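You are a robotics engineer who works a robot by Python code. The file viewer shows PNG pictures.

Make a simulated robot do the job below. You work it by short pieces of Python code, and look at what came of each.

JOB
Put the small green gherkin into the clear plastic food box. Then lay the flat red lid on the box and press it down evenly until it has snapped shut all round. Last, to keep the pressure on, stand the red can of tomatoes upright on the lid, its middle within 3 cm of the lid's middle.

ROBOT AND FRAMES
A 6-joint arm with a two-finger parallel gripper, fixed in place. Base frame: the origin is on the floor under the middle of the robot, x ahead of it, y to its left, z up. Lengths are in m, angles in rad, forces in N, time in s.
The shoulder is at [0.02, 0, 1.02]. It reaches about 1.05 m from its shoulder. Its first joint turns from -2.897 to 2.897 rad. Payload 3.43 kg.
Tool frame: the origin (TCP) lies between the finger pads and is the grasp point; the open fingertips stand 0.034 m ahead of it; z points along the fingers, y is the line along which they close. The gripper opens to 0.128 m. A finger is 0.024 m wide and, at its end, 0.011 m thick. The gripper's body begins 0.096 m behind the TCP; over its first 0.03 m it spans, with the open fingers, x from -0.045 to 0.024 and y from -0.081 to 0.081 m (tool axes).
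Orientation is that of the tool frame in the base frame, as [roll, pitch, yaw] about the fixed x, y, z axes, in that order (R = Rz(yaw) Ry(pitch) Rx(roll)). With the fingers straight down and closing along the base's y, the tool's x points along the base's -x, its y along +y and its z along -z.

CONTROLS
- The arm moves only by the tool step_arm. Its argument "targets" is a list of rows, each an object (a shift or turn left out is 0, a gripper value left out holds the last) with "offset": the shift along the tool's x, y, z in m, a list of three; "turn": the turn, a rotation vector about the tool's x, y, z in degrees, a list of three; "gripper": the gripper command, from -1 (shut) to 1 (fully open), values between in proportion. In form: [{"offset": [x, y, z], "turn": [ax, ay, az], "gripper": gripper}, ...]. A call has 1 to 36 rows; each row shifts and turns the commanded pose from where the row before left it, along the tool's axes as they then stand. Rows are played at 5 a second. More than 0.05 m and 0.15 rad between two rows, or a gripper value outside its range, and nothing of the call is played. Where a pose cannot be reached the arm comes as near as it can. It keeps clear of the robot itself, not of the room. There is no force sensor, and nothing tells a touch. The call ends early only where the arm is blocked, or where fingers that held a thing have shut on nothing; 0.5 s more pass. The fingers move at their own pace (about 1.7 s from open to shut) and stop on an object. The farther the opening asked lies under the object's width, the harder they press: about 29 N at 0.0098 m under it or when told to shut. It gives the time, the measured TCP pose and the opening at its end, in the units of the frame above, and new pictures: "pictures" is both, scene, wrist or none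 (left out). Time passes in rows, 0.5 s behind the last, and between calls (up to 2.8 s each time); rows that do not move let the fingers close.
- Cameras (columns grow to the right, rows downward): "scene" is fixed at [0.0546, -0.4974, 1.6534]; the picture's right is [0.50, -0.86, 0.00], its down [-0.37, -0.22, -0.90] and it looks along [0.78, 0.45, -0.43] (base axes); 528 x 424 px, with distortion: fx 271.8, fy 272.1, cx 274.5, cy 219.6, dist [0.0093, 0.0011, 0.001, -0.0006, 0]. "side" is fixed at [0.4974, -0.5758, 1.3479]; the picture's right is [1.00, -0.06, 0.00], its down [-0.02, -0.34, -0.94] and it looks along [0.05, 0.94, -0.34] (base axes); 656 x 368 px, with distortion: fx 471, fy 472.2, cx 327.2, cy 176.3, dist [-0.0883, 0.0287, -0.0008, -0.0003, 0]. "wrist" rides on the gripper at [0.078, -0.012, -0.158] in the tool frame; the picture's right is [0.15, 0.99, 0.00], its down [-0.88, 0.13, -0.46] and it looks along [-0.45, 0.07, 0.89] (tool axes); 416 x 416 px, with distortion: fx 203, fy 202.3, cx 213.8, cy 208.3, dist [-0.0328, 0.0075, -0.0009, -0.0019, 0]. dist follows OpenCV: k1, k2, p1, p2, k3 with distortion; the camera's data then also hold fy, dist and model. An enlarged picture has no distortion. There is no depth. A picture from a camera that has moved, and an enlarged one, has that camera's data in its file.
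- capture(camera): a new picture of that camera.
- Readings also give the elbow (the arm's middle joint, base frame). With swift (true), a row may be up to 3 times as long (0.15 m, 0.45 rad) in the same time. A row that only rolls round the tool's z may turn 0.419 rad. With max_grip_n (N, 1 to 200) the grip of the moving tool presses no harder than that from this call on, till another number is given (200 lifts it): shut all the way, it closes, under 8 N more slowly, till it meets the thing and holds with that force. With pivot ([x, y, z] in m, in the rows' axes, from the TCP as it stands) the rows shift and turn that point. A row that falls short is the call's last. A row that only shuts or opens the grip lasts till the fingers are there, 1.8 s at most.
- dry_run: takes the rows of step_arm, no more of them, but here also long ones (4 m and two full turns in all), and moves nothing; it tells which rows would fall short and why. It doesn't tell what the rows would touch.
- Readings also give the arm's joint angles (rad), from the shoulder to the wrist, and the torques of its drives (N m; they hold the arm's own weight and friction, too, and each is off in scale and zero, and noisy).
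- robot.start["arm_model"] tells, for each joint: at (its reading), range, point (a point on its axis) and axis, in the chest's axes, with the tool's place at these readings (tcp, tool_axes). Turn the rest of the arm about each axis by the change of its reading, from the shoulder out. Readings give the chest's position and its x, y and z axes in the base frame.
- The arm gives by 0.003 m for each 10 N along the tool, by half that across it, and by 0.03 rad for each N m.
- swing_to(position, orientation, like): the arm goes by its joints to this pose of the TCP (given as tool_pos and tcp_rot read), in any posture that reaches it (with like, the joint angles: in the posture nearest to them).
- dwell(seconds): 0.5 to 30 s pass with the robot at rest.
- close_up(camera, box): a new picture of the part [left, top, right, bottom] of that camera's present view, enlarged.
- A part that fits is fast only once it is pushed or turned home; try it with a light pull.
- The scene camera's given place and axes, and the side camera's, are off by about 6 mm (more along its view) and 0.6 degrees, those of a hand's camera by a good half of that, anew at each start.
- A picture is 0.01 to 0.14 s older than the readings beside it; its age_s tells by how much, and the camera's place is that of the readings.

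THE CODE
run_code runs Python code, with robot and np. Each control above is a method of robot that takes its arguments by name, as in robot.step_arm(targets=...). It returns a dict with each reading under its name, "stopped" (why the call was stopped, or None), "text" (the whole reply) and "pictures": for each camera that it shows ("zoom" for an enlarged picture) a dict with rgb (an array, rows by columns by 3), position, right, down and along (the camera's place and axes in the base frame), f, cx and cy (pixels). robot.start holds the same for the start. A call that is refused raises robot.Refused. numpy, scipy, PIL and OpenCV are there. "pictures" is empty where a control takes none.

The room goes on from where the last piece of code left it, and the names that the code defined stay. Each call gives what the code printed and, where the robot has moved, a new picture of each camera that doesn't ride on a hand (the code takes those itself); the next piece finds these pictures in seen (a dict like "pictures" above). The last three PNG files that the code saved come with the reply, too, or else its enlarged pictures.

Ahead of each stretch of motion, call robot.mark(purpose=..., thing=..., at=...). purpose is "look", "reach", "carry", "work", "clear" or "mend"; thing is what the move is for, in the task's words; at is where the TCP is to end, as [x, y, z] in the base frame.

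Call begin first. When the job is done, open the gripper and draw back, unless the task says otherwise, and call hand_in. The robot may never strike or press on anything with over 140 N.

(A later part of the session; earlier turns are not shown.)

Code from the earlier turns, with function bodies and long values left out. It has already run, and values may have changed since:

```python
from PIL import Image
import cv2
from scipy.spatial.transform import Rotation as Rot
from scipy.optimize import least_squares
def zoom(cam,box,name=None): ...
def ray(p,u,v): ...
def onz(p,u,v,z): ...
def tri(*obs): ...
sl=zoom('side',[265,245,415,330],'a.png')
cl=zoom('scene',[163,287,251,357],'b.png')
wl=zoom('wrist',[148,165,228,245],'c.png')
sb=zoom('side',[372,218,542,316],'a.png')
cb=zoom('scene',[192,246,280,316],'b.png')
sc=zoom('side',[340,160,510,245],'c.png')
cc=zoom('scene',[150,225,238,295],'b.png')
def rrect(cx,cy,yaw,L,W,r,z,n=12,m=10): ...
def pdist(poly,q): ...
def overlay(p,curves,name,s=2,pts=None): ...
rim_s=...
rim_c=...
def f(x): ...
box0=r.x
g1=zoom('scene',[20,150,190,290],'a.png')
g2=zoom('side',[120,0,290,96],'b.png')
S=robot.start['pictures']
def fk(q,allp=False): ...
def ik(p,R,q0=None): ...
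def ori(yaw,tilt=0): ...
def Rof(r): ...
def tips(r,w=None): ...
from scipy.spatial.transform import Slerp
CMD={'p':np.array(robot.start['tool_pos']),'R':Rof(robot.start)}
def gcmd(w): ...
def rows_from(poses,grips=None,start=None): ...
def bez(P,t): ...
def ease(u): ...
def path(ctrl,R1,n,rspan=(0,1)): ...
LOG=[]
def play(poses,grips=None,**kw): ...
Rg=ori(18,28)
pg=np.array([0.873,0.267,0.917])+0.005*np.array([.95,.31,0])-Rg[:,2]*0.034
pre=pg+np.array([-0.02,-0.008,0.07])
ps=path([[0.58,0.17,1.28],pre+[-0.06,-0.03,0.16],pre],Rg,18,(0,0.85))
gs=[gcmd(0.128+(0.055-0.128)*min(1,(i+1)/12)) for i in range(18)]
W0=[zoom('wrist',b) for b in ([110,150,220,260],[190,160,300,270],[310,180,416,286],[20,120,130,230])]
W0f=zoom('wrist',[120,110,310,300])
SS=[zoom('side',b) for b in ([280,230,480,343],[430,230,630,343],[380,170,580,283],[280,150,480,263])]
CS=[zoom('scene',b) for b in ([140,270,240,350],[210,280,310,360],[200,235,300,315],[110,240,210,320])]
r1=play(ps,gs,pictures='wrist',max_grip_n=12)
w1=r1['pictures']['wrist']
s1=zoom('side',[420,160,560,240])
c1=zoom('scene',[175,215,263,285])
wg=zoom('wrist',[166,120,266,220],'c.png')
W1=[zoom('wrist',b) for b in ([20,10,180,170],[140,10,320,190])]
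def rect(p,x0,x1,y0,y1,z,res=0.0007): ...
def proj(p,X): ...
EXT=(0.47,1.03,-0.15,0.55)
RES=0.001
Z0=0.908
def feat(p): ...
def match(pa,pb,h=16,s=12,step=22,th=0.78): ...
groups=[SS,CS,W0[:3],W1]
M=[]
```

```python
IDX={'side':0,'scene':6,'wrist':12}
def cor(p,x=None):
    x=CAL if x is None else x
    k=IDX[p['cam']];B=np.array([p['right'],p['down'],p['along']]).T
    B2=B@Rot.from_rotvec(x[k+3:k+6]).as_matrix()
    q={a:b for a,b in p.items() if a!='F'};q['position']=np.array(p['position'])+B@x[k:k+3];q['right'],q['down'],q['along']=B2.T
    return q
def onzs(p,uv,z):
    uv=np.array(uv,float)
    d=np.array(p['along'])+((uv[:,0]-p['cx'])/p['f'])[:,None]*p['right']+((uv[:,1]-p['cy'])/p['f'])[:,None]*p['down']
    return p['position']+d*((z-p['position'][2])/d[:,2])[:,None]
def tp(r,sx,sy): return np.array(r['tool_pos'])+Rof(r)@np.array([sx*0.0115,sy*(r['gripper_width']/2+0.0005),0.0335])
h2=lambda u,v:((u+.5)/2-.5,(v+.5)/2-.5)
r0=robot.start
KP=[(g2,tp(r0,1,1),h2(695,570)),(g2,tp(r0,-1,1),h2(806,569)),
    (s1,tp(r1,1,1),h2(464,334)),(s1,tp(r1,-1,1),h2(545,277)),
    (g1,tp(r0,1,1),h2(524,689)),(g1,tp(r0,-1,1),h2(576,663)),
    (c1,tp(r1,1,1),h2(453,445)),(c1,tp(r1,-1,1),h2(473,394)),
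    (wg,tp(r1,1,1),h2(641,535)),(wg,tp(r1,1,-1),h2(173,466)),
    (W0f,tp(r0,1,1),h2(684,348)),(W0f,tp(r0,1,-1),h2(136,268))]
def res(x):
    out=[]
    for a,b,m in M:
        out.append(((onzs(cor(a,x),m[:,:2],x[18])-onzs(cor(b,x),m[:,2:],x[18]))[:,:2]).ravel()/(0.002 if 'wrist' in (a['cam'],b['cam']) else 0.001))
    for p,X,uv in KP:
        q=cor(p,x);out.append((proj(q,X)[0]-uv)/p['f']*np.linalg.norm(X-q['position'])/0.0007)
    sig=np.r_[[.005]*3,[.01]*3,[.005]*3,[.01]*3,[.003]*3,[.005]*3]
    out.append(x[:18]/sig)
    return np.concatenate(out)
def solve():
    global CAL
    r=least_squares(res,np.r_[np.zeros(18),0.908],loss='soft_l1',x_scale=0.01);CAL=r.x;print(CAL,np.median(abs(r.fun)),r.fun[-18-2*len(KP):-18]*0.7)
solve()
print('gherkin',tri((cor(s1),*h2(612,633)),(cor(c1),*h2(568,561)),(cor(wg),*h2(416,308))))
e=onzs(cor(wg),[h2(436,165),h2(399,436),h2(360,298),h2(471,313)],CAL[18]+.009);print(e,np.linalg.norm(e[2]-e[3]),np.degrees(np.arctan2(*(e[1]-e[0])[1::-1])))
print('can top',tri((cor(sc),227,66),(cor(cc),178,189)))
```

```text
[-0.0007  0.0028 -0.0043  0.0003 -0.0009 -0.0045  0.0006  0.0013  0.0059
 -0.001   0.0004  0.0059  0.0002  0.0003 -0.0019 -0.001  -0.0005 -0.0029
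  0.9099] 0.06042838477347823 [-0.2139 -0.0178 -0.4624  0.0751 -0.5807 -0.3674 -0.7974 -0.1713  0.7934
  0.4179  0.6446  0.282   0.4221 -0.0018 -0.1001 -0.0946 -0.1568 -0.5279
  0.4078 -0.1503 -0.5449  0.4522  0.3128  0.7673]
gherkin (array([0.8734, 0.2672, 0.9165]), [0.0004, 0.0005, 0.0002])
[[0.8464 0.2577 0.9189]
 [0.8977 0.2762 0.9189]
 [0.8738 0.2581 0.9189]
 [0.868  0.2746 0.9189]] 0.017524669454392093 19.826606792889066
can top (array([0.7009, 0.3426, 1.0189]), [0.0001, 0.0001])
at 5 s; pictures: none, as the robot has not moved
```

```python
Rg=ori(19,28);pg=np.array([0.8728,0.266,0.917])+0.005*np.array([.95,.31,0])-Rg[:,2]*0.034
robot.mark(purpose='reach',thing='small green gherkin',at=pg.tolist())
r2=play(path([pg],Rg,7),pictures='wrist')
def Z(cam,box,name=None):
    p=zoom(cam,box,name);p['cam']=cam;return p
s2=Z('side',[420,180,560,260]);w2=Z('wrist',[160,130,270,240])
overlay(cor(s2),tips(r2),'a.png');overlay(cor(w2),tips(r2),'b.png');print(tips(r2))
```

```text
time: 6.6
tool_pos: [0.861, 0.2631, 0.9465]
tcp_rot: [-3.14, 0.489, -2.811]
gripper_width: 0.0561
joint angles: [-0.298, 1.019, 0.0, 0.709, 0.017, 0.925, -0.038]
joint torques: [0.2, -31.22, -0.21, -10.51, -0.07, -0.62, -0.01]
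elbow: [0.363, 0.1038, 1.196]
joints allow a turn about the tool's z of: [2.967, -2.967]
chest position: [0.0012, 0.0006, 1.019]
chest axes: [[1.0, -0.0001, -0.0005], [0.0001, 1.0, 0.0], [0.0005, 0.0, 1.0]]
stopped None err [-0.0015  0.0007 -0.0005] [-0.0705 -0.0429 -0.1013]
[array([[0.8771, 0.2982, 0.9221],
       [0.857 , 0.2913, 0.9108],
       [0.8535, 0.3017, 0.9108],
       [0.8735, 0.3086, 0.9221]]), array([[0.8952, 0.2451, 0.9222],
       [0.8752, 0.2383, 0.9109],
       [0.8788, 0.2278, 0.9109],
       [0.8988, 0.2347, 0.9222]])]
at 7 s; pictures: scene, side, a.png, b.png
```

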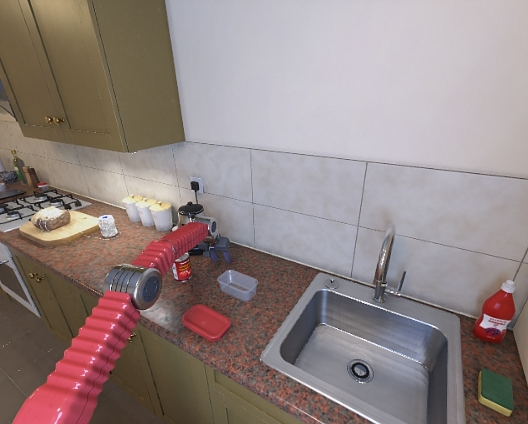

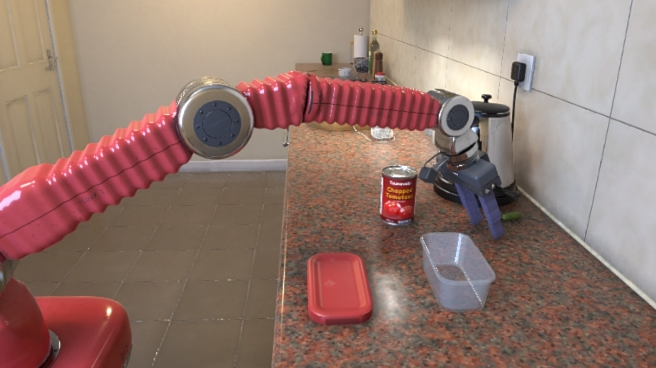

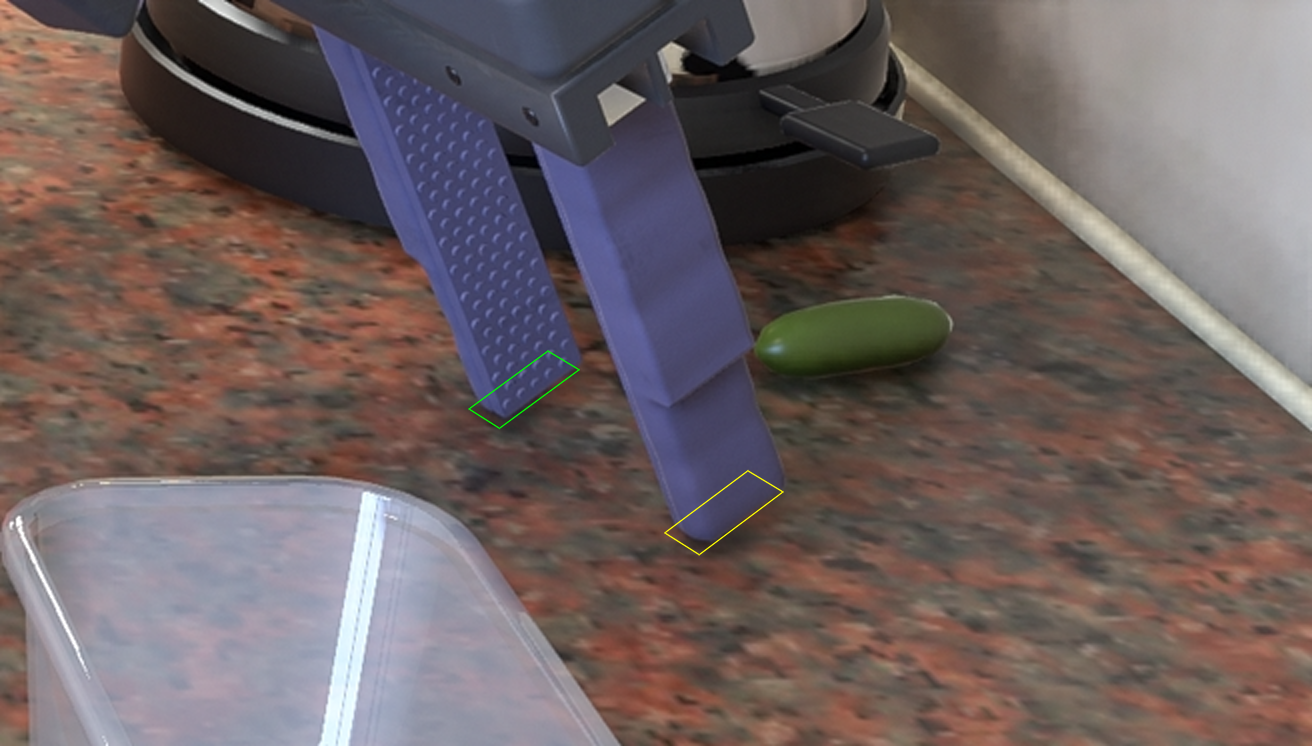

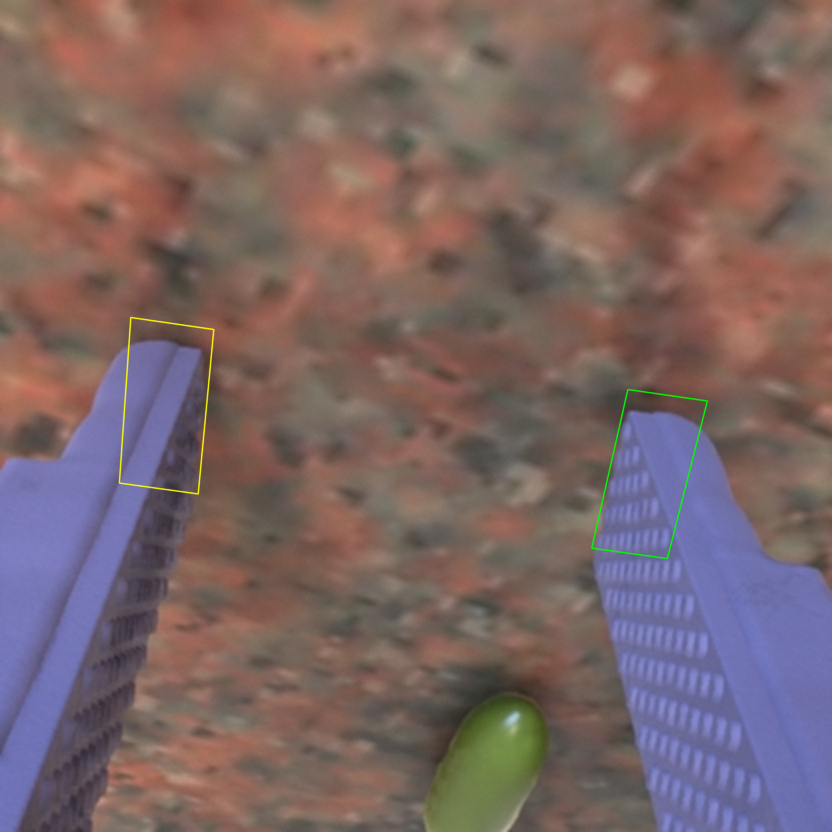

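```python
s2b=Z('side',[420,130,590,250],'a.png');c2=Z('scene',[175,215,275,295],'b.png');w2b=Z('wrist',[170,150,350,330],'c.png')
print(w2['position'],w2b['position'],r2['pictures']['wrist']['position'],Rof(r2).T@(w2['position']-r2['tool_pos']),Rof(r1).T@(wg['position']-r1['tool_pos']))
e=onzs(cor(s2),[h2(756,351),h2(952,324),h2(853,336)],0.917);print(e,np.degrees(np.arctan2(*(e[1]-e[0])[1::-1])))
```

```text
[0.7307 0.2066 1.0519] [0.7307 0.2066 1.0519] [0.7307 0.2066 1.0519] [ 0.0755 -0.0114 -0.1595] [ 0.0774 -0.0113 -0.1587]
[[0.9275 0.3165 0.917 ]
 [0.9812 0.3293 0.917 ]
 [0.9543 0.3237 0.917 ]] 13.422010868204962
at 7 s; pictures: a.png, b.png, c.png
```

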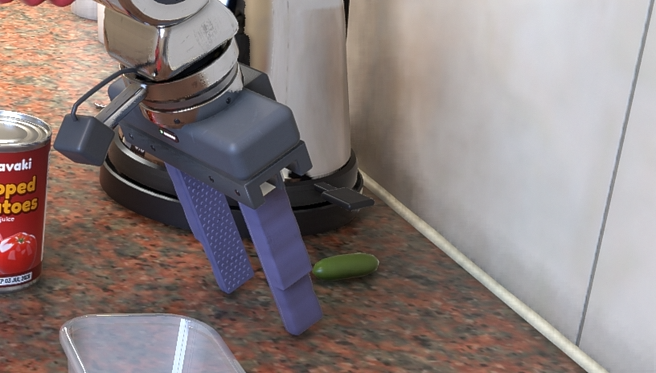

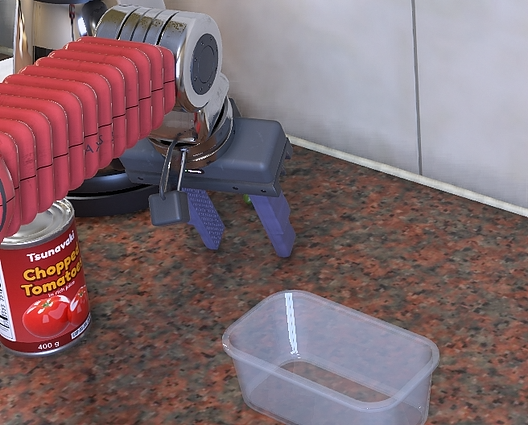

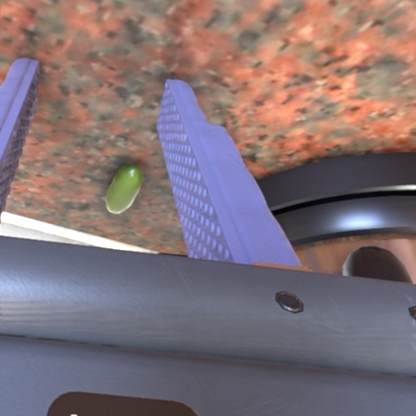

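```python
def crop(p,box,s,name=None):
    l,t,r_,b=box;q={a:v for a,v in p.items() if a!='F'}
    q['rgb']=cv2.resize(p['rgb'][t:b,l:r_],None,fx=s,fy=s,interpolation=cv2.INTER_CUBIC)
    q['f']=p['f']*s;q['fy']=p.get('fy',p['f'])*s;q['cx']=(p['cx']-l+.5)*s-.5;q['cy']=(p['cy']-t+.5)*s-.5
    if name:Image.fromarray(q['rgb']).save(name)
    return q
S['side']['cam']='side';S['scene']['cam']='scene';w1['cam']='wrist';w2f=r2['pictures']['wrist'];w2f['cam']='wrist'
ks=Z('side',[400,85,560,175]);ks0=crop(S['side'],(420,85,540,215),6)
kc=crop(S['scene'],(160,190,230,265),10);kw=crop(w1,(250,160,416,320),5)
gam=lambda a:(255*(a/255.)**0.55).astype(np.uint8)
Image.fromarray(gam(cv2.resize(ks['rgb'],None,fx=2,fy=2))).save('a.png');Image.fromarray(gam(kc['rgb'])).save('b.png');Image.fromarray(gam(ks0['rgb'])).save('c.png')
```

```text
at 7 s; pictures: a.png, b.png, c.png
```

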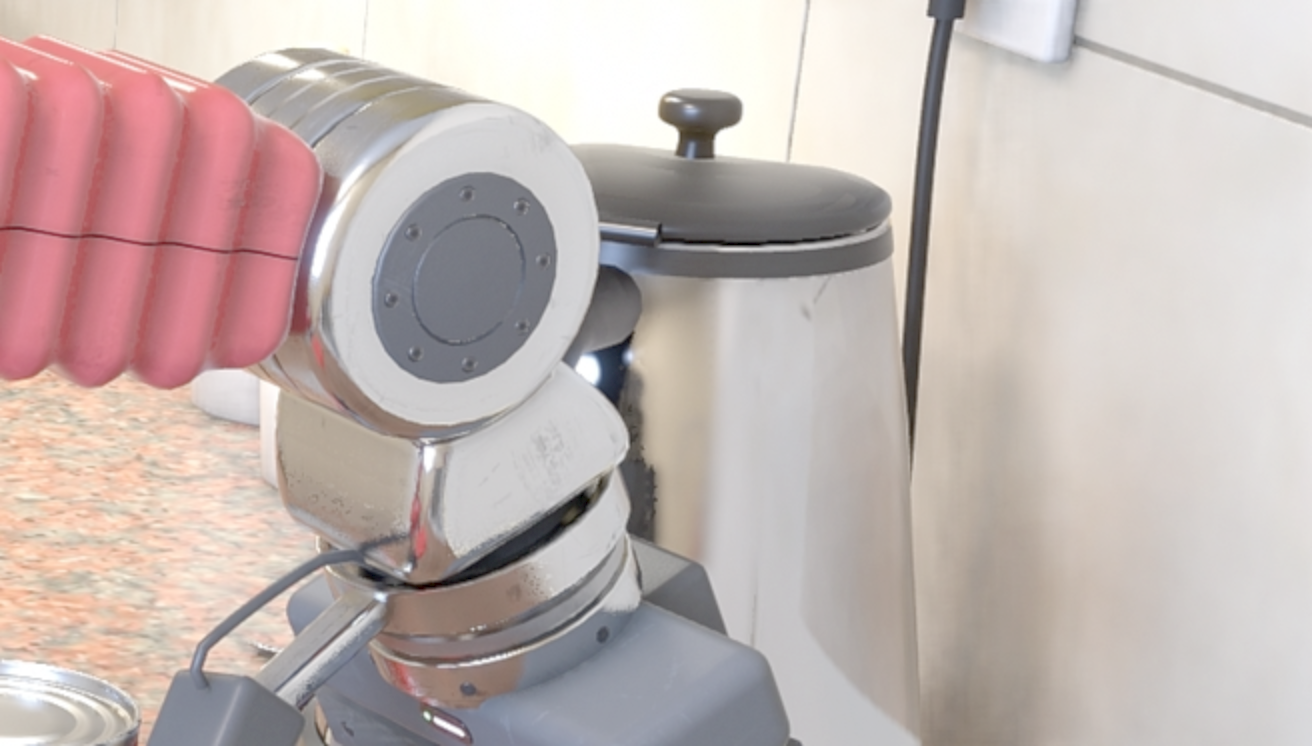

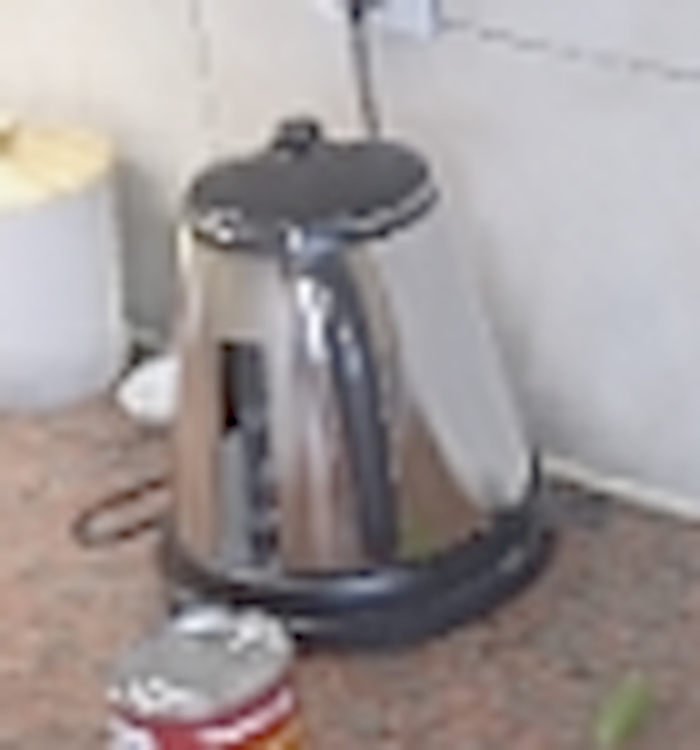

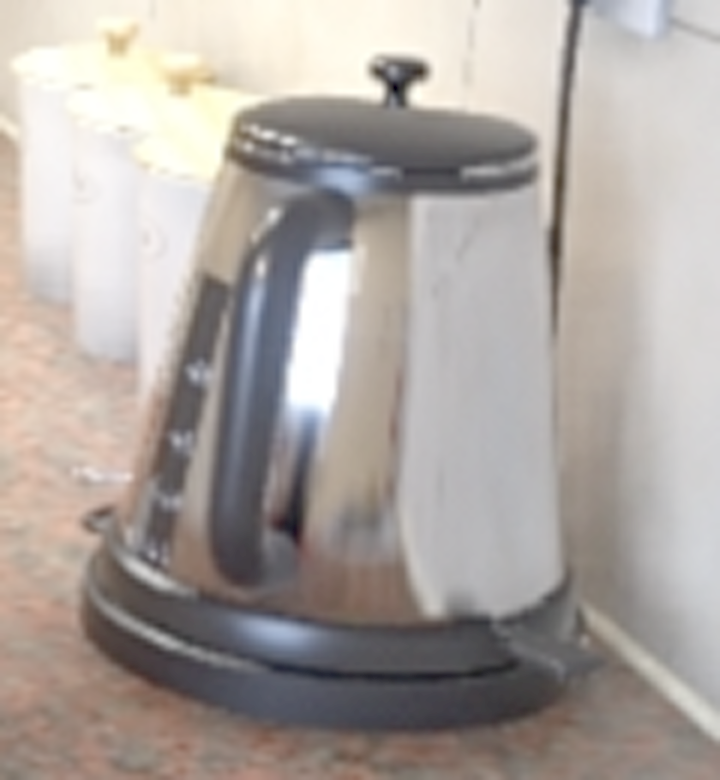

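```python
knob=tri((cor(ks0),400,68),(cor(kc),297,128));print('knob',knob)
root=tri((cor(ks0),330,215),(cor(kc),316,268));print('root top',root)
root2=tri((cor(sc),478,93),(cor(cc),284,108));print('root bottom',root2)
sw=[tri((cor(s1),*h2(868,342)),(cor(cc),420,105)),tri((cor(s1),*h2(940,322)),(cor(cc),429,90))];print('switch',sw)
# handle centreline: side rays against the vertical plane of the handle, checked in the wrist view
kcn=knob[0];d=(root[0]-kcn);d[2]=0;d/=np.linalg.norm(d);d2=root2[0]-kcn;d2[2]=0;d2/=np.linalg.norm(d2);print(d,d2)
d=(d+2*d2);d/=np.linalg.norm(d);n=np.array([-d[1],d[0],0]);H=[]
for uv in [(330,215),(295,228),(270,275),(255,340),(243,420),(236,500),(240,560),(270,568)]:
    o,dd=ray(cor(ks0),*uv);H.append(o+dd*((kcn-o)@n)/(dd@n))
H=np.array(H);print(H)
circ=lambda c,r,z:np.array([[c[0]+r*np.cos(t),c[1]+r*np.sin(t),z] for t in np.linspace(0,2*np.pi,48,endpoint=False)])
K=[H,circ(kcn,0.105,0.92),circ(kcn,0.094,0.955),circ(kcn,0.06,1.11)]
overlay(cor(kw),K,'a.png',1);overlay(cor(cc),K,'b.png',2);overlay(cor(ks0),K,'c.png',1)
print('gherkin',tri((cor(s2),*h2(853,336)),(cor(w2b),124,189)), onzs(cor(w2b),[(131,167),(115,212)],0.917))
```

```text
knob (array([0.9374, 0.5062, 1.1483]), [0.0005, 0.0005])
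root top (array([0.897 , 0.461 , 1.0988]), [0.0003, 0.0003])
root bottom (array([0.8738, 0.419 , 0.9734]), [0.0015, 0.0015])
switch [(array([0.9673, 0.3566, 0.949 ]), [0.0003, 0.0003]), (array([0.9888, 0.3646, 0.9507]), [0.0002, 0.0002])]
[-0.6661 -0.7459  0.    ] [-0.5891 -0.8081  0.    ]
[[0.8925 0.4487 1.102 ]
 [0.867  0.4161 1.1049]
 [0.8525 0.3975 1.0919]
 [0.8466 0.3899 1.0695]
 [0.8439 0.3864 1.0401]
 [0.8448 0.3876 1.0087]
 [0.8522 0.3971 0.9814]
 [0.8755 0.4269 0.9667]]
gherkin (array([0.9541, 0.3233, 0.917 ]), [0.0001, 0.0001]) [[0.9284 0.3137 0.917 ]
 [0.9863 0.334  0.917 ]]
at 7 s; pictures: a.png, b.png, c.png
```

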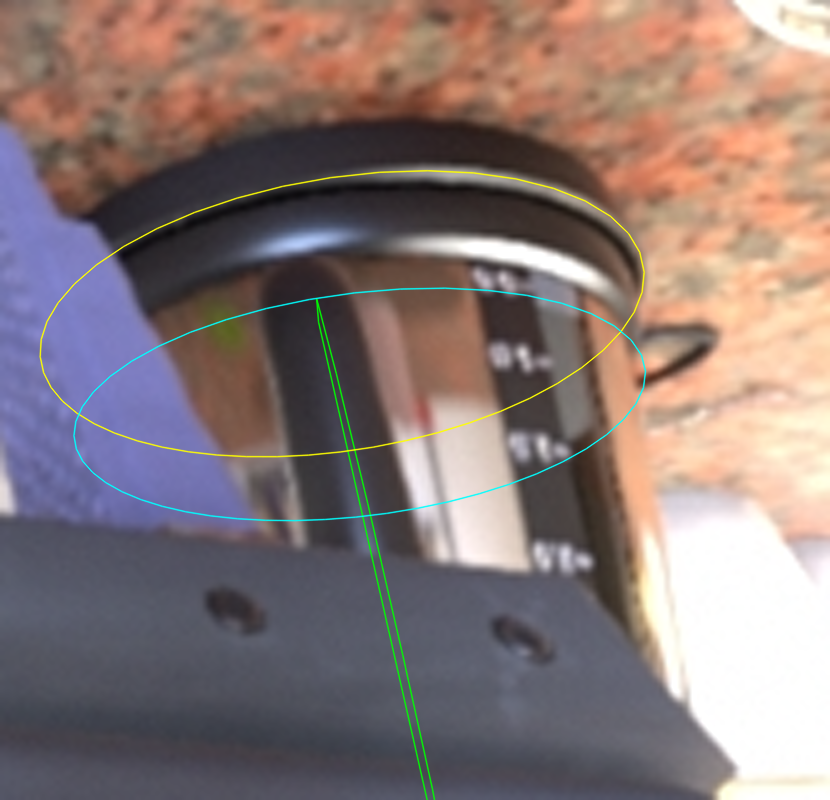

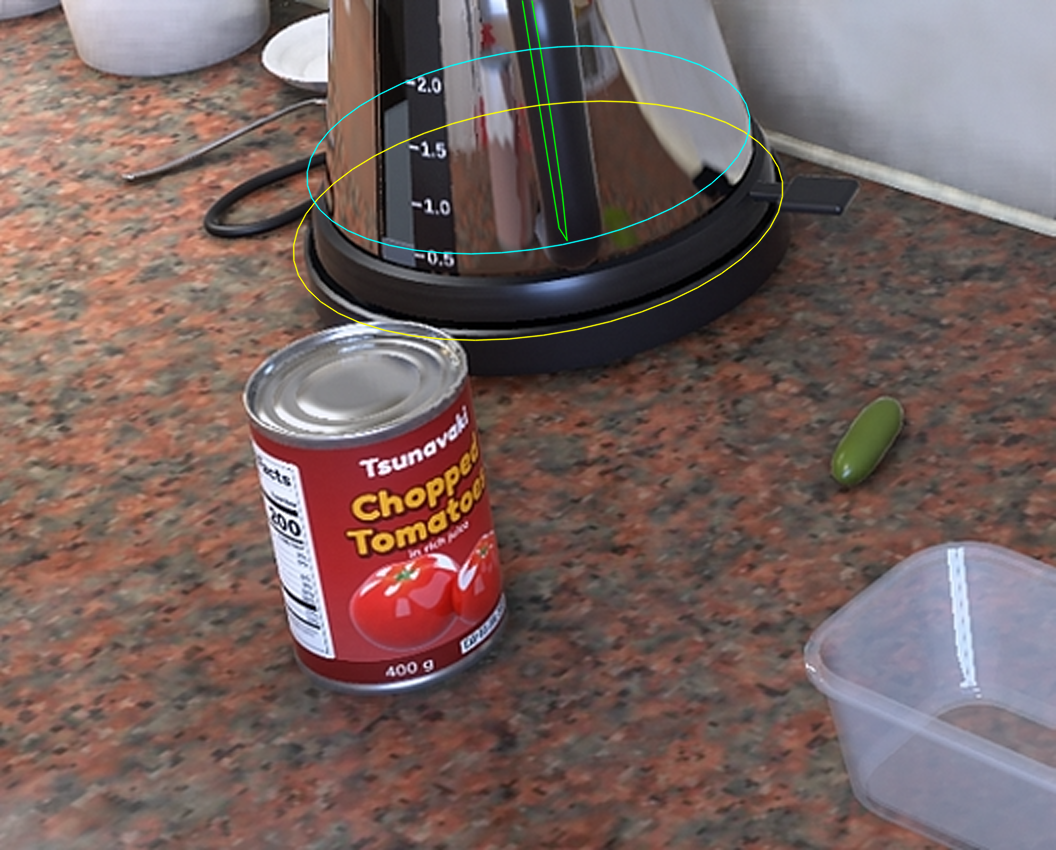

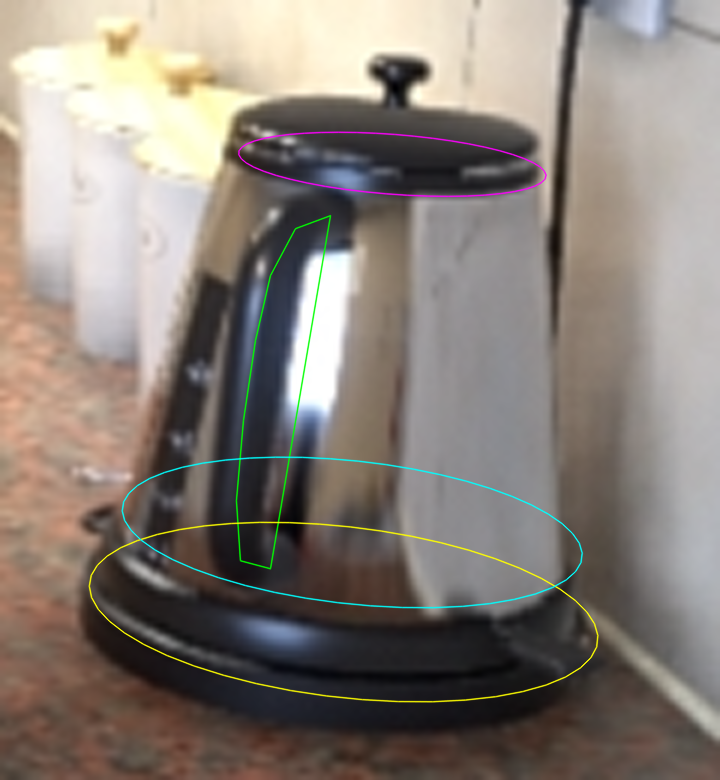

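```python
from scipy.spatial import cKDTree
# housing corners from wrist view
for uv in [h2(122,482),h2(738,555),h2(45,552),h2(793,628)]:
    o,dd=ray(cor(w1),*uv);R=Rof(r1);o=R.T@(o-r1['tool_pos']);dd=R.T@dd
    print(o+dd*(0.024-o[0])/dd[0])
H2=H+np.array([-0.003,-0.008,0]);H2=np.array([a+(b-a)*t for a,b in zip(H2[:-1],H2[1:]) for t in np.linspace(0,1,10)])
OB={'handle':(H2,0.012),
 'kettle':(np.vstack([circ(kcn,np.interp(z,[.91,.95,.96,1.12],[.108,.104,.094,.062]),z) for z in np.arange(.91,1.13,.01)]),0),
 'switch':(np.array([[x,y,.95] for x in np.linspace(.955,.99,6) for y in np.linspace(.356,.41,10)]),0.003),
 'can':(np.vstack([circ([.701,.343],.037,z) for z in np.linspace(.91,1.02,12)]),0),
 'box':(np.array([a+(b-a)*t for a,b in zip(rrect(*box0),np.roll(rrect(*box0),-1,0)) for t in np.linspace(0,1,8)]),0.002)}
def boxd(P,lo,hi):
    return np.linalg.norm(np.maximum(np.maximum(np.array(lo)-P,P-np.array(hi)),0),axis=1)
def clear(p,R,w,obs=OB):
    out={}
    for k,(P,rad) in obs.items():
        T=(P-p)@R
        d=[boxd(T,[-.012,w/2,-.096],[.012,w/2+.018,.034]),boxd(T,[-.012,-w/2-.018,-.096],[.012,-w/2,.034]),
           boxd(T,[-.045,-HW,-.14],[.024,HW,-.096]),boxd(T,[-.045,-.045,-.21],[.04,.045,-.14]),boxd(T,[-.042,-.05,-.295],[.042,.05,-.21]),
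           boxd(T,[.06,-.032,-.195],[.11,.008,-.148])]
        out[k]=round(float(np.min(d)-rad),3)
    return out
HW=0.076
G=np.array([0.954,0.3232,0.917]);ga=np.array([np.cos(np.radians(18)),np.sin(np.radians(18)),0])
print('now',clear(CMD['p'],CMD['R'],0.056))
for hd in (20,26,30,34):
  for tl in (45,48,52):
    for roll in (0,6):
        R=Rot.from_rotvec(np.radians(roll)*np.array([np.cos(np.radians(hd)),np.sin(np.radians(hd)),0])).as_matrix()@ori(hd,tl)
        tip=G+ga*0.002;tip[2]=0.9105+0.012*np.sin(np.radians(tl))+0.028*np.sin(np.radians(roll))
        p=tip-R[:,2]*.034;q,e=ik(p,R,r2['joint angles'])
        print(hd,tl,roll,q.round(2),round(e,4),clear(p,R,0.044))
```

```text
[ 0.024  -0.0622 -0.0986]
[ 0.024   0.0631 -0.0994]
[ 0.024  -0.0621 -0.1165]
[ 0.024   0.0611 -0.1166]
now {'handle': 0.036, 'kettle': 0.096, 'switch': 0.093, 'can': 0.04, 'box': 0.057}
20 45 0 [-0.33  1.2   0.    0.49  0.02  0.67 -0.03] 0.0 {'handle': 0.003, 'kettle': 0.037, 'switch': 0.014, 'can': 0.048, 'box': 0.065}
20 45 6 [-0.3   1.2   0.    0.48  0.17  0.68 -0.09] 0.0 {'handle': 0.013, 'kettle': 0.038, 'switch': 0.01, 'can': 0.061, 'box': 0.058}
20 48 0 [-0.33  1.13  0.    0.65  0.03  0.53 -0.04] 0.0 {'handle': 0.003, 'kettle': 0.037, 'switch': 0.015, 'can': 0.039, 'box': 0.059}
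20 48 6 [-0.3   1.13 -0.    0.64  0.2   0.54 -0.13] 0.0 {'handle': 0.013, 'kettle': 0.038, 'switch': 0.01, 'can': 0.053, 'box': 0.053}
20 52 0 [-0.33  1.08 -0.    0.79  0.05  0.37 -0.05] 0.0 {'handle': 0.003, 'kettle': 0.037, 'switch': 0.015, 'can': 0.027, 'box': 0.055}
20 52 6 [-0.3   1.08  0.    0.78  0.27  0.39 -0.19] 0.0 {'handle': 0.013, 'kettle': 0.039, 'switch': 0.01, 'can': 0.041, 'box': 0.05}
26 45 0 [-0.3   1.21 -0.    0.46  0.17  0.69 -0.24] 0.0 {'handle': 0.012, 'kettle': 0.037, 'switch': 0.016, 'can': 0.06, 'box': 0.046}
26 45 6 [-0.28  1.25 -0.    0.38  0.29  0.76 -0.27] 0.0 {'handle': 0.023, 'kettle': 0.039, 'switch': 0.012, 'can': 0.068, 'box': 0.039}
26 48 0 [-0.3   1.14  0.    0.63  0.22  0.55 -0.29] 0.0 {'handle': 0.012, 'kettle': 0.038, 'switch': 0.017, 'can': 0.053, 'box': 0.039}
26 48 6 [-0.28  1.16  0.    0.58  0.36  0.6  -0.34] 0.0 {'handle': 0.023, 'kettle': 0.039, 'switch': 0.012, 'can': 0.062, 'box': 0.033}
26 52 0 [-0.3   1.09  0.    0.77  0.32  0.4  -0.39] 0.0 {'handle': 0.012, 'kettle': 0.038, 'switch': 0.017, 'can': 0.045, 'box': 0.033}
26 52 6 [-0.27  1.1   0.    0.74  0.48  0.45 -0.47] 0.0 {'handle': 0.023, 'kettle': 0.04, 'switch': 0.012, 'can': 0.056, 'box': 0.028}
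30 45 0 [-0.29  1.24 -0.    0.4   0.25  0.74 -0.36] 0.0 {'handle': 0.017, 'kettle': 0.038, 'switch': 0.018, 'can': 0.062, 'box': 0.035}
30 45 6 [-0.26  1.34 -0.    0.2   0.34  0.87 -0.34] 0.0011 {'handle': 0.029, 'kettle': 0.039, 'switch': 0.013, 'can': 0.071, 'box': 0.03}
30 48 0 [-0.28  1.16  0.    0.59  0.32  0.59 -0.44] 0.0 {'handle': 0.017, 'kettle': 0.038, 'switch': 0.018, 'can': 0.058, 'box': 0.027}
30 48 6 [-0.26  1.2  -0.    0.52  0.44  0.67 -0.46] 0.0 {'handle': 0.029, 'kettle': 0.04, 'switch': 0.013, 'can': 0.066, 'box': 0.022}
30 52 0 [-0.28  1.1  -0.    0.74  0.46  0.45 -0.57] 0.0 {'handle': 0.017, 'kettle': 0.038, 'switch': 0.018, 'can': 0.053, 'box': 0.019}
30 52 6 [-0.26  1.12 -0.    0.69  0.58  0.52 -0.61] 0.0 {'handle': 0.029, 'kettle': 0.04, 'switch': 0.013, 'can': 0.061, 'box': 0.014}
34 45 0 [-0.27  1.32  0.    0.25  0.31  0.84 -0.44] 0.0 {'handle': 0.022, 'kettle': 0.038, 'switch': 0.019, 'can': 0.066, 'box': 0.029}
34 45 6 [-0.24  1.35 -0.    0.2   0.41  0.89 -0.45] 0.0057 {'handle': 0.034, 'kettle': 0.04, 'switch': 0.015, 'can': 0.076, 'box': 0.026}
34 48 0 [-0.26  1.19 -0.    0.53  0.41  0.65 -0.56] 0.0 {'handle': 0.022, 'kettle': 0.039, 'switch': 0.019, 'can': 0.062, 'box': 0.019}
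34 48 6 [-0.24  1.25 -0.    0.41  0.49  0.75 -0.54] 0.0 {'handle': 0.035, 'kettle': 0.04, 'switch': 0.015, 'can': 0.072, 'box': 0.016}
34 52 0 [-0.26  1.12 -0.    0.7   0.56  0.51 -0.71] 0.0 {'handle': 0.023, 'kettle': 0.039, 'switch': 0.019, 'can': 0.059, 'box': 0.006}
34 52 6 [-0.24  1.16 -0.    0.63  0.65  0.59 -0.71] 0.0 {'handle': 0.035, 'kettle': 0.041, 'switch': 0.015, 'can': 0.067, 'box': 0.003}
at 7 s; pictures: none, as the robot has not moved
```

```python
HW=0.064
Rg=ori(26,47);tip=G+ga*0.000+np.array([0,-0.0005,0]);tip[2]=0.9108+0.012*np.sin(np.radians(47));pg=tip-Rg[:,2]*.034
ps=path([CMD['p']+[0.005,0.003,0.03],pg+[-0.03,-0.012,0.035],pg],Rg,11,(0.1,0.85))
q=r2['joint angles']
for p,R in ps:
    q,e=ik(p,R,q);print(p,round((p+R@[.012,0,.034])[2],4),q.round(2),clear(p,R,0.05))
gs=[gcmd(0.046)]*len(ps)
dr=robot.dry_run(targets=rows_from(ps,gs))['text'];print(dr)
if 'every row' in dr and min(min(clear(p,R,0.046).values()) for p,R in ps)>0.012:
    robot.mark(purpose='mend',thing='small green gherkin',at=pg.tolist())
    r3=play(ps,gs,pictures='wrist')
    s3=Z('side',[420,150,580,250],'a.png');w3=Z('wrist',[160,130,270,240],'b.png')
```

```text
[0.8634 0.263  0.9512] 0.9155 [-0.3   1.03  0.    0.68  0.02  0.94 -0.04] {'handle': 0.046, 'kettle': 0.097, 'switch': 0.091, 'can': 0.051, 'box': 0.061}
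[0.8659 0.2651 0.9575] 0.9218 [-0.3   1.04  0.    0.65  0.02  0.96 -0.04] {'handle': 0.045, 'kettle': 0.095, 'switch': 0.087, 'can': 0.053, 'box': 0.067}
[0.8712 0.2697 0.964 ] 0.9286 [-0.3   1.03 -0.    0.67  0.03  0.91 -0.06] {'handle': 0.043, 'kettle': 0.089, 'switch': 0.079, 'can': 0.055, 'box': 0.067}
[0.8792 0.2767 0.9683] 0.9333 [-0.3   1.03  0.    0.68  0.05  0.85 -0.09] {'handle': 0.039, 'kettle': 0.08, 'switch': 0.068, 'can': 0.058, 'box': 0.065}
[0.889  0.2848 0.9692] 0.9347 [-0.3   1.03 -0.    0.68  0.08  0.79 -0.12] {'handle': 0.034, 'kettle': 0.07, 'switch': 0.055, 'can': 0.059, 'box': 0.06}
[0.8993 0.2927 0.9669] 0.9331 [-0.3   1.04  0.    0.69  0.11  0.72 -0.16] {'handle': 0.03, 'kettle': 0.06, 'switch': 0.042, 'can': 0.058, 'box': 0.053}
[0.909  0.2995 0.9623] 0.9293 [-0.3   1.06  0.    0.7   0.15  0.65 -0.21] {'handle': 0.026, 'kettle': 0.051, 'switch': 0.031, 'can': 0.056, 'box': 0.048}
[0.9175 0.3048 0.9565] 0.9242 [-0.3   1.07 -0.    0.71  0.19  0.58 -0.26] {'handle': 0.025, 'kettle': 0.044, 'switch': 0.022, 'can': 0.055, 'box': 0.043}
[0.9242 0.3084 0.9507] 0.9187 [-0.3   1.1   0.    0.69  0.22  0.56 -0.29] {'handle': 0.024, 'kettle': 0.039, 'switch': 0.018, 'can': 0.056, 'box': 0.041}
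[0.9289 0.3106 0.9459] 0.9139 [-0.3   1.13  0.    0.64  0.21  0.57 -0.28] {'handle': 0.024, 'kettle': 0.036, 'switch': 0.018, 'can': 0.056, 'box': 0.041}
[0.9317 0.3118 0.9428] 0.9108 [-0.3   1.15 -0.    0.61  0.2   0.58 -0.28] {'handle': 0.024, 'kettle': 0.036, 'switch': 0.018, 'can': 0.056, 'box': 0.04}
every row is in reach
time: 9.1
tool_pos: [0.9302, 0.3117, 0.9445]
tcp_rot: [-3.14, 0.823, -2.686]
gripper_width: 0.0452
joint angles: [-0.3, 1.131, 0.0, 0.628, 0.211, 0.576, -0.286]
joint torques: [0.24, -32.13, -0.31, -10.93, 0.13, -0.9, 0.0]
elbow: [0.3827, 0.1135, 1.1541]
joints allow a turn about the tool's z of: [3.316, -2.618]
chest position: [0.0013, 0.0006, 1.019]
chest axes: [[1.0, -0.0001, -0.0005], [0.0001, 1.0, 0.0], [0.0005, 0.0, 1.0]]
stopped None err [-0.0015 -0.0001  0.0017] [ 0.012  -0.166   0.0367]
at 9 s; pictures: scene, side, a.png, b.png
```

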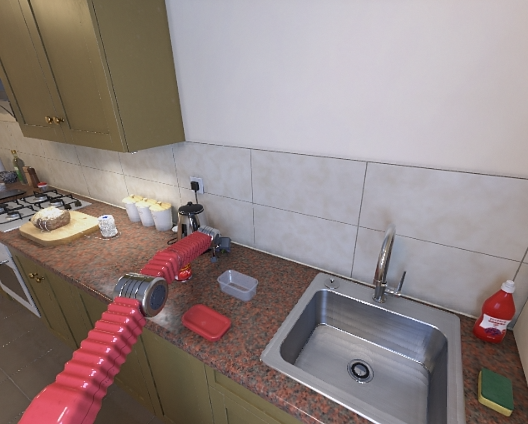

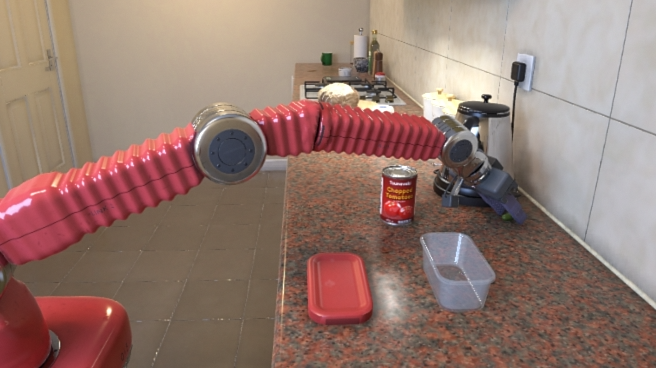

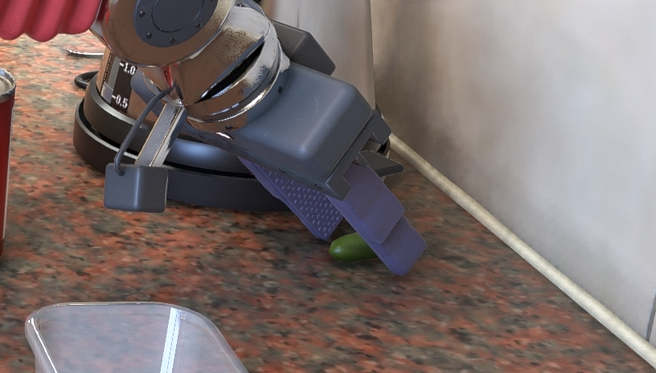

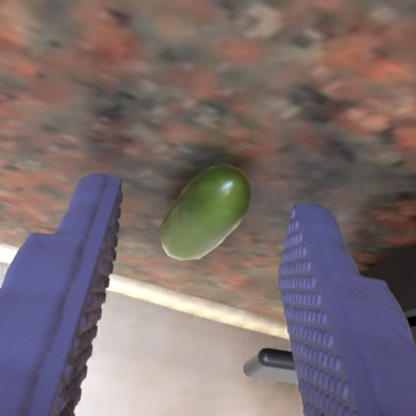

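```python
pg2=pg+np.array([0.004,0.0017,-0.0015])
robot.mark(purpose='reach',thing='small green gherkin',at=pg2.tolist())
r4=play([(pg2,Rg),(pg2,Rg)],[None,-1],max_grip_n=12)
s4=Z('side',[460,180,570,242],'a.png');w4=Z('wrist',[160,130,270,240],'b.png')
```

```text
time: 11.6
tool_pos: [0.9347, 0.3129, 0.9424]
tcp_rot: [3.139, 0.818, -2.686]
gripper_width: 0.0164
joint angles: [-0.3, 1.162, 0.0, 0.571, 0.202, 0.606, -0.274]
joint torques: [0.4, -31.69, -0.07, -10.87, 0.09, -0.78, 0.01]
elbow: [0.3825, 0.1119, 1.1435]
joints allow a turn about the tool's z of: [3.142, -2.618]
chest position: [0.0013, 0.0006, 1.019]
chest axes: [[1.0, -0.0001, -0.0005], [0.0001, 1.0, 0.0], [0.0005, 0.0, 1.0]]
stopped None err [-0.001  -0.0006  0.0011] [0.0331 0.1632 0.2121]
at 12 s; pictures: scene, side, a.png, b.png
```

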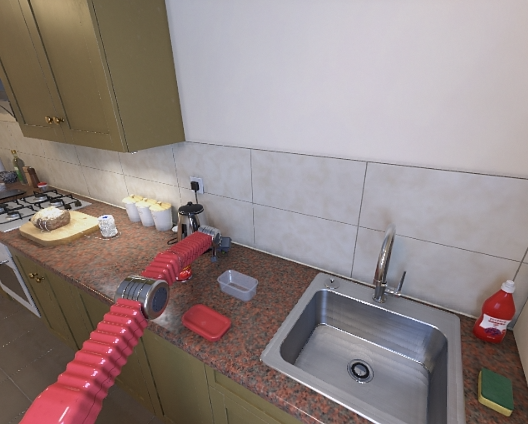

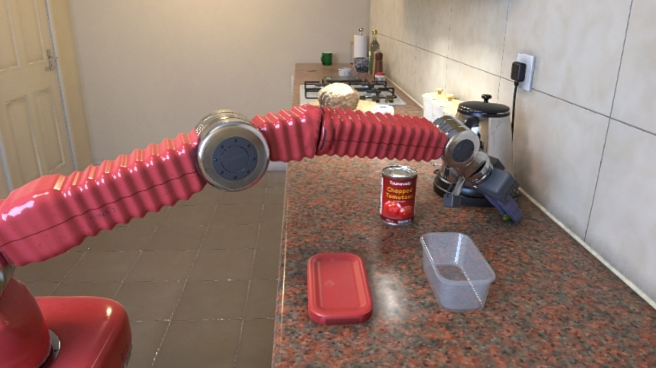

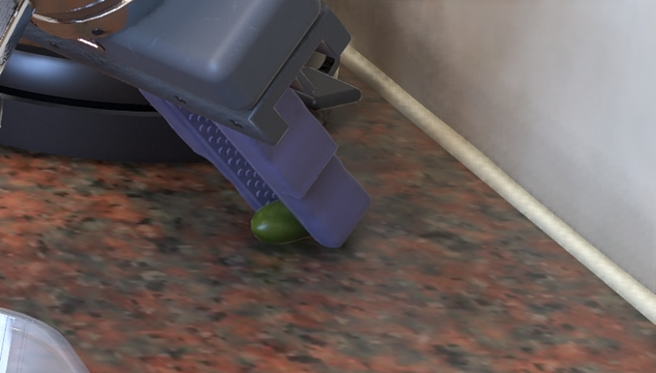

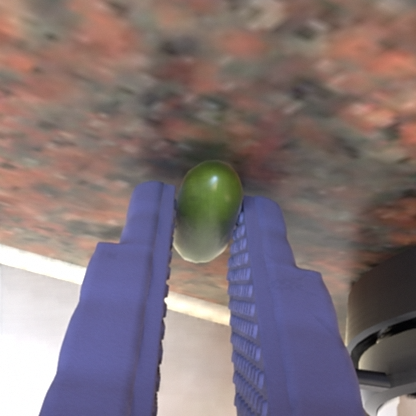

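```python
def f(x): 
    R=rrect(*x); return np.r_[pdist(proj(cor(sb),R),rim_s),pdist(proj(cor(cb),R),rim_c)]
r=least_squares(f,box0,x_scale=0.01);box1=r.x;print(box1,np.degrees(box1[2]),r.fun.std())
Rb=ori(np.degrees(box1[2]),32)
gt=Rg.T@(np.array([0.954,0.3232,0.9185])-pg2-np.array([-.001,0,.001]));print('gherkin in tool',gt)
pb=np.array([box1[0],box1[1]+0.012,0.9275])-Rb@gt
pb_up=pb+np.array([0,0,0.085])
ps=path([CMD['p']+[-0.035,-0.03,0.09],[0.82,0.19,1.09],pb_up+[0.0,0.01,0.05],pb_up],Rb,18,(0.15,0.95))
q=r4['joint angles']
for p,R in ps:
    q,e=ik(p,R,q);print(p,round(e,4),q.round(2),clear(p,R,0.017))
dr=robot.dry_run(targets=rows_from(ps))['text'];print(dr,max(np.linalg.norm(r['turn']) for r in rows_from(ps)))
```

```text
[0.7406 0.0724 1.5431 0.1607 0.0891 0.024  0.9704] 88.41204717397765 0.9756422253255612
gherkin in tool [0.0026 0.0002 0.032 ]
[0.9327 0.3109 0.9484] 0.0 [-0.3   1.15 -0.    0.59  0.2   0.6  -0.27] {'handle': 0.025, 'kettle': 0.052, 'switch': 0.014, 'can': 0.06, 'box': 0.042}
[0.928  0.3066 0.9587] 0.0 [-0.3   1.11  0.    0.64  0.21  0.59 -0.28] {'handle': 0.027, 'kettle': 0.057, 'switch': 0.012, 'can': 0.063, 'box': 0.043}
[0.9213 0.3001 0.9714] 0.0 [-0.29  1.06 -0.    0.71  0.22  0.57 -0.3 ] {'handle': 0.032, 'kettle': 0.064, 'switch': 0.022, 'can': 0.064, 'box': 0.043}
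[0.9124 0.2911 0.9859] 0.0 [-0.28  1.   -0.    0.79  0.24  0.56 -0.32] {'handle': 0.041, 'kettle': 0.076, 'switch': 0.039, 'can': 0.068, 'box': 0.043}
[0.9014 0.2793 1.0011] 0.0 [-0.26  0.95  0.    0.82  0.34  0.61 -0.49] {'handle': 0.061, 'kettle': 0.092, 'switch': 0.062, 'can': 0.076, 'box': 0.051}
[0.8882 0.2647 1.0163] 0.0 [-0.22  0.91 -0.    0.85  0.43  0.68 -0.65] {'handle': 0.082, 'kettle': 0.113, 'switch': 0.088, 'can': 0.086, 'box': 0.069}
[0.8734 0.2477 1.0306] 0.0 [-0.19  0.87 -0.    0.88  0.5   0.76 -0.8 ] {'handle': 0.087, 'kettle': 0.137, 'switch': 0.116, 'can': 0.105, 'box': 0.089}
[0.8572 0.2287 1.0435] 0.0 [-0.15  0.84 -0.    0.89  0.55  0.86 -0.93] {'handle': 0.099, 'kettle': 0.164, 'switch': 0.146, 'can': 0.128, 'box': 0.109}
[0.8403 0.2081 1.0544] 0.0 [-0.11  0.82  0.    0.89  0.58  0.97 -1.05] {'handle': 0.118, 'kettle': 0.192, 'switch': 0.175, 'can': 0.13, 'box': 0.106}
[0.8231 0.1867 1.063 ] 0.0 [-0.08  0.81 -0.    0.89  0.6   1.08 -1.16] {'handle': 0.142, 'kettle': 0.221, 'switch': 0.203, 'can': 0.129, 'box': 0.088}
[0.8062 0.165  1.0691] 0.0 [-0.04  0.8   0.    0.88  0.61  1.18 -1.27] {'handle': 0.169, 'kettle': 0.251, 'switch': 0.227, 'can': 0.135, 'box': 0.071}
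[0.7901 0.1439 1.0725] 0.0 [-0.01  0.8   0.    0.86  0.61  1.28 -1.36] {'handle': 0.197, 'kettle': 0.277, 'switch': 0.251, 'can': 0.145, 'box': 0.063}
[0.7754 0.124  1.073 ] 0.0 [ 0.02  0.8   0.    0.85  0.6   1.36 -1.44] {'handle': 0.222, 'kettle': 0.297, 'switch': 0.273, 'can': 0.159, 'box': 0.063}
[0.7625 0.106  1.0708] 0.0 [ 0.04  0.8  -0.    0.84  0.59  1.43 -1.52] {'handle': 0.241, 'kettle': 0.315, 'switch': 0.292, 'can': 0.174, 'box': 0.061}
[0.7521 0.0907 1.0657] 0.0 [ 0.06  0.81 -0.    0.83  0.57  1.49 -1.59] {'handle': 0.256, 'kettle': 0.329, 'switch': 0.307, 'can': 0.188, 'box': 0.056}
[0.7449 0.0791 1.0579] 0.0 [ 0.07  0.82  0.    0.83  0.56  1.52 -1.65] {'handle': 0.269, 'kettle': 0.339, 'switch': 0.318, 'can': 0.199, 'box': 0.05}
[0.7412 0.0723 1.0487] 0.0 [ 0.08  0.81  0.    0.87  0.56  1.51 -1.68] {'handle': 0.276, 'kettle': 0.345, 'switch': 0.323, 'can': 0.205, 'box': 0.042}
[0.7404 0.0697 1.0411] 0.0 [ 0.09  0.81  0.    0.89  0.56  1.49 -1.69] {'handle': 0.279, 'kettle': 0.346, 'switch': 0.324, 'can': 0.208, 'box': 0.035}
every row is in reach 6.196646008626297
at 12 s; pictures: scene, side
```

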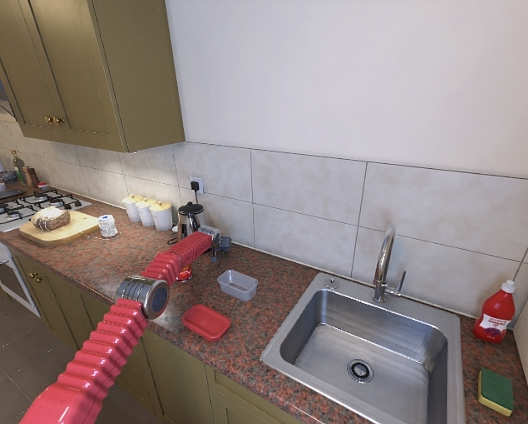

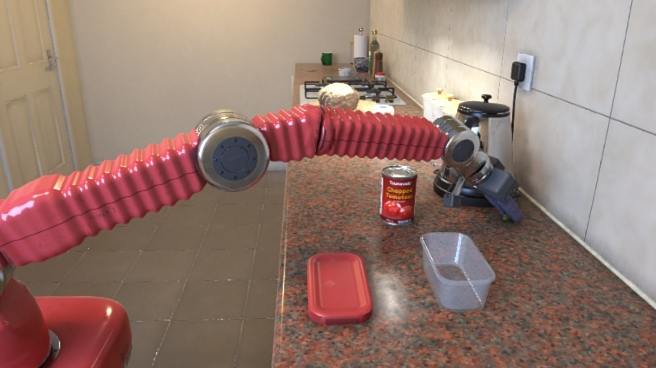

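```python
ps=path([CMD['p']+[-0.055,-0.052,0.085],[0.82,0.19,1.09],pb_up+[0.0,0.01,0.05],pb_up],Rb,18,(0.15,0.95))
print(min(min(clear(p,R,0.017).values()) for p,R in ps),[clear(p,R,0.017)['box'] for p,R in ps])
robot.mark(purpose='carry',thing='small green gherkin',at=pb.tolist())
r5=play(ps,pictures='wrist')
s5=Z('side',[372,190,572,316]);c5=Z('scene',[192,240,280,310]);w5=Z('wrist',[130,50,300,220])
overlay(cor(s5),tips(r5)+[rrect(*box1)],'a.png');overlay(cor(w5),tips(r5)+[rrect(*box1)],'b.png')
Image.fromarray(r5['pictures']['wrist']['rgb']).save('c.png')
W5=[Z('wrist',b) for b in ([20,20,180,180],[250,40,410,200])]
```

```text
0.016 [0.041, 0.039, 0.037, 0.036, 0.044, 0.062, 0.083, 0.103, 0.1, 0.084, 0.069, 0.062, 0.063, 0.061, 0.056, 0.05, 0.041, 0.035]
time: 15.6
tool_pos: [0.7377, 0.068, 1.0443]
tcp_rot: [-3.14, 0.555, -1.595]
gripper_width: 0.0163
joint angles: [0.087, 0.799, 0.0, 0.897, 0.555, 1.496, -1.691]
joint torques: [0.29, -27.76, -0.12, -10.64, 0.59, 0.04, 0.03]
elbow: [0.3311, -0.0294, 1.2708]
joints allow a turn about the tool's z of: [4.538, -1.222]
chest position: [0.0012, 0.0006, 1.019]
chest axes: [[1.0, 0.0, -0.0005], [0.0, 1.0, 0.0], [0.0005, 0.0, 1.0]]
stopped None err [-0.0027 -0.0017  0.0032] [-0.2028 -0.0722  0.153 ]
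at 16 s; pictures: scene, side, a.png, b.png, c.png
```

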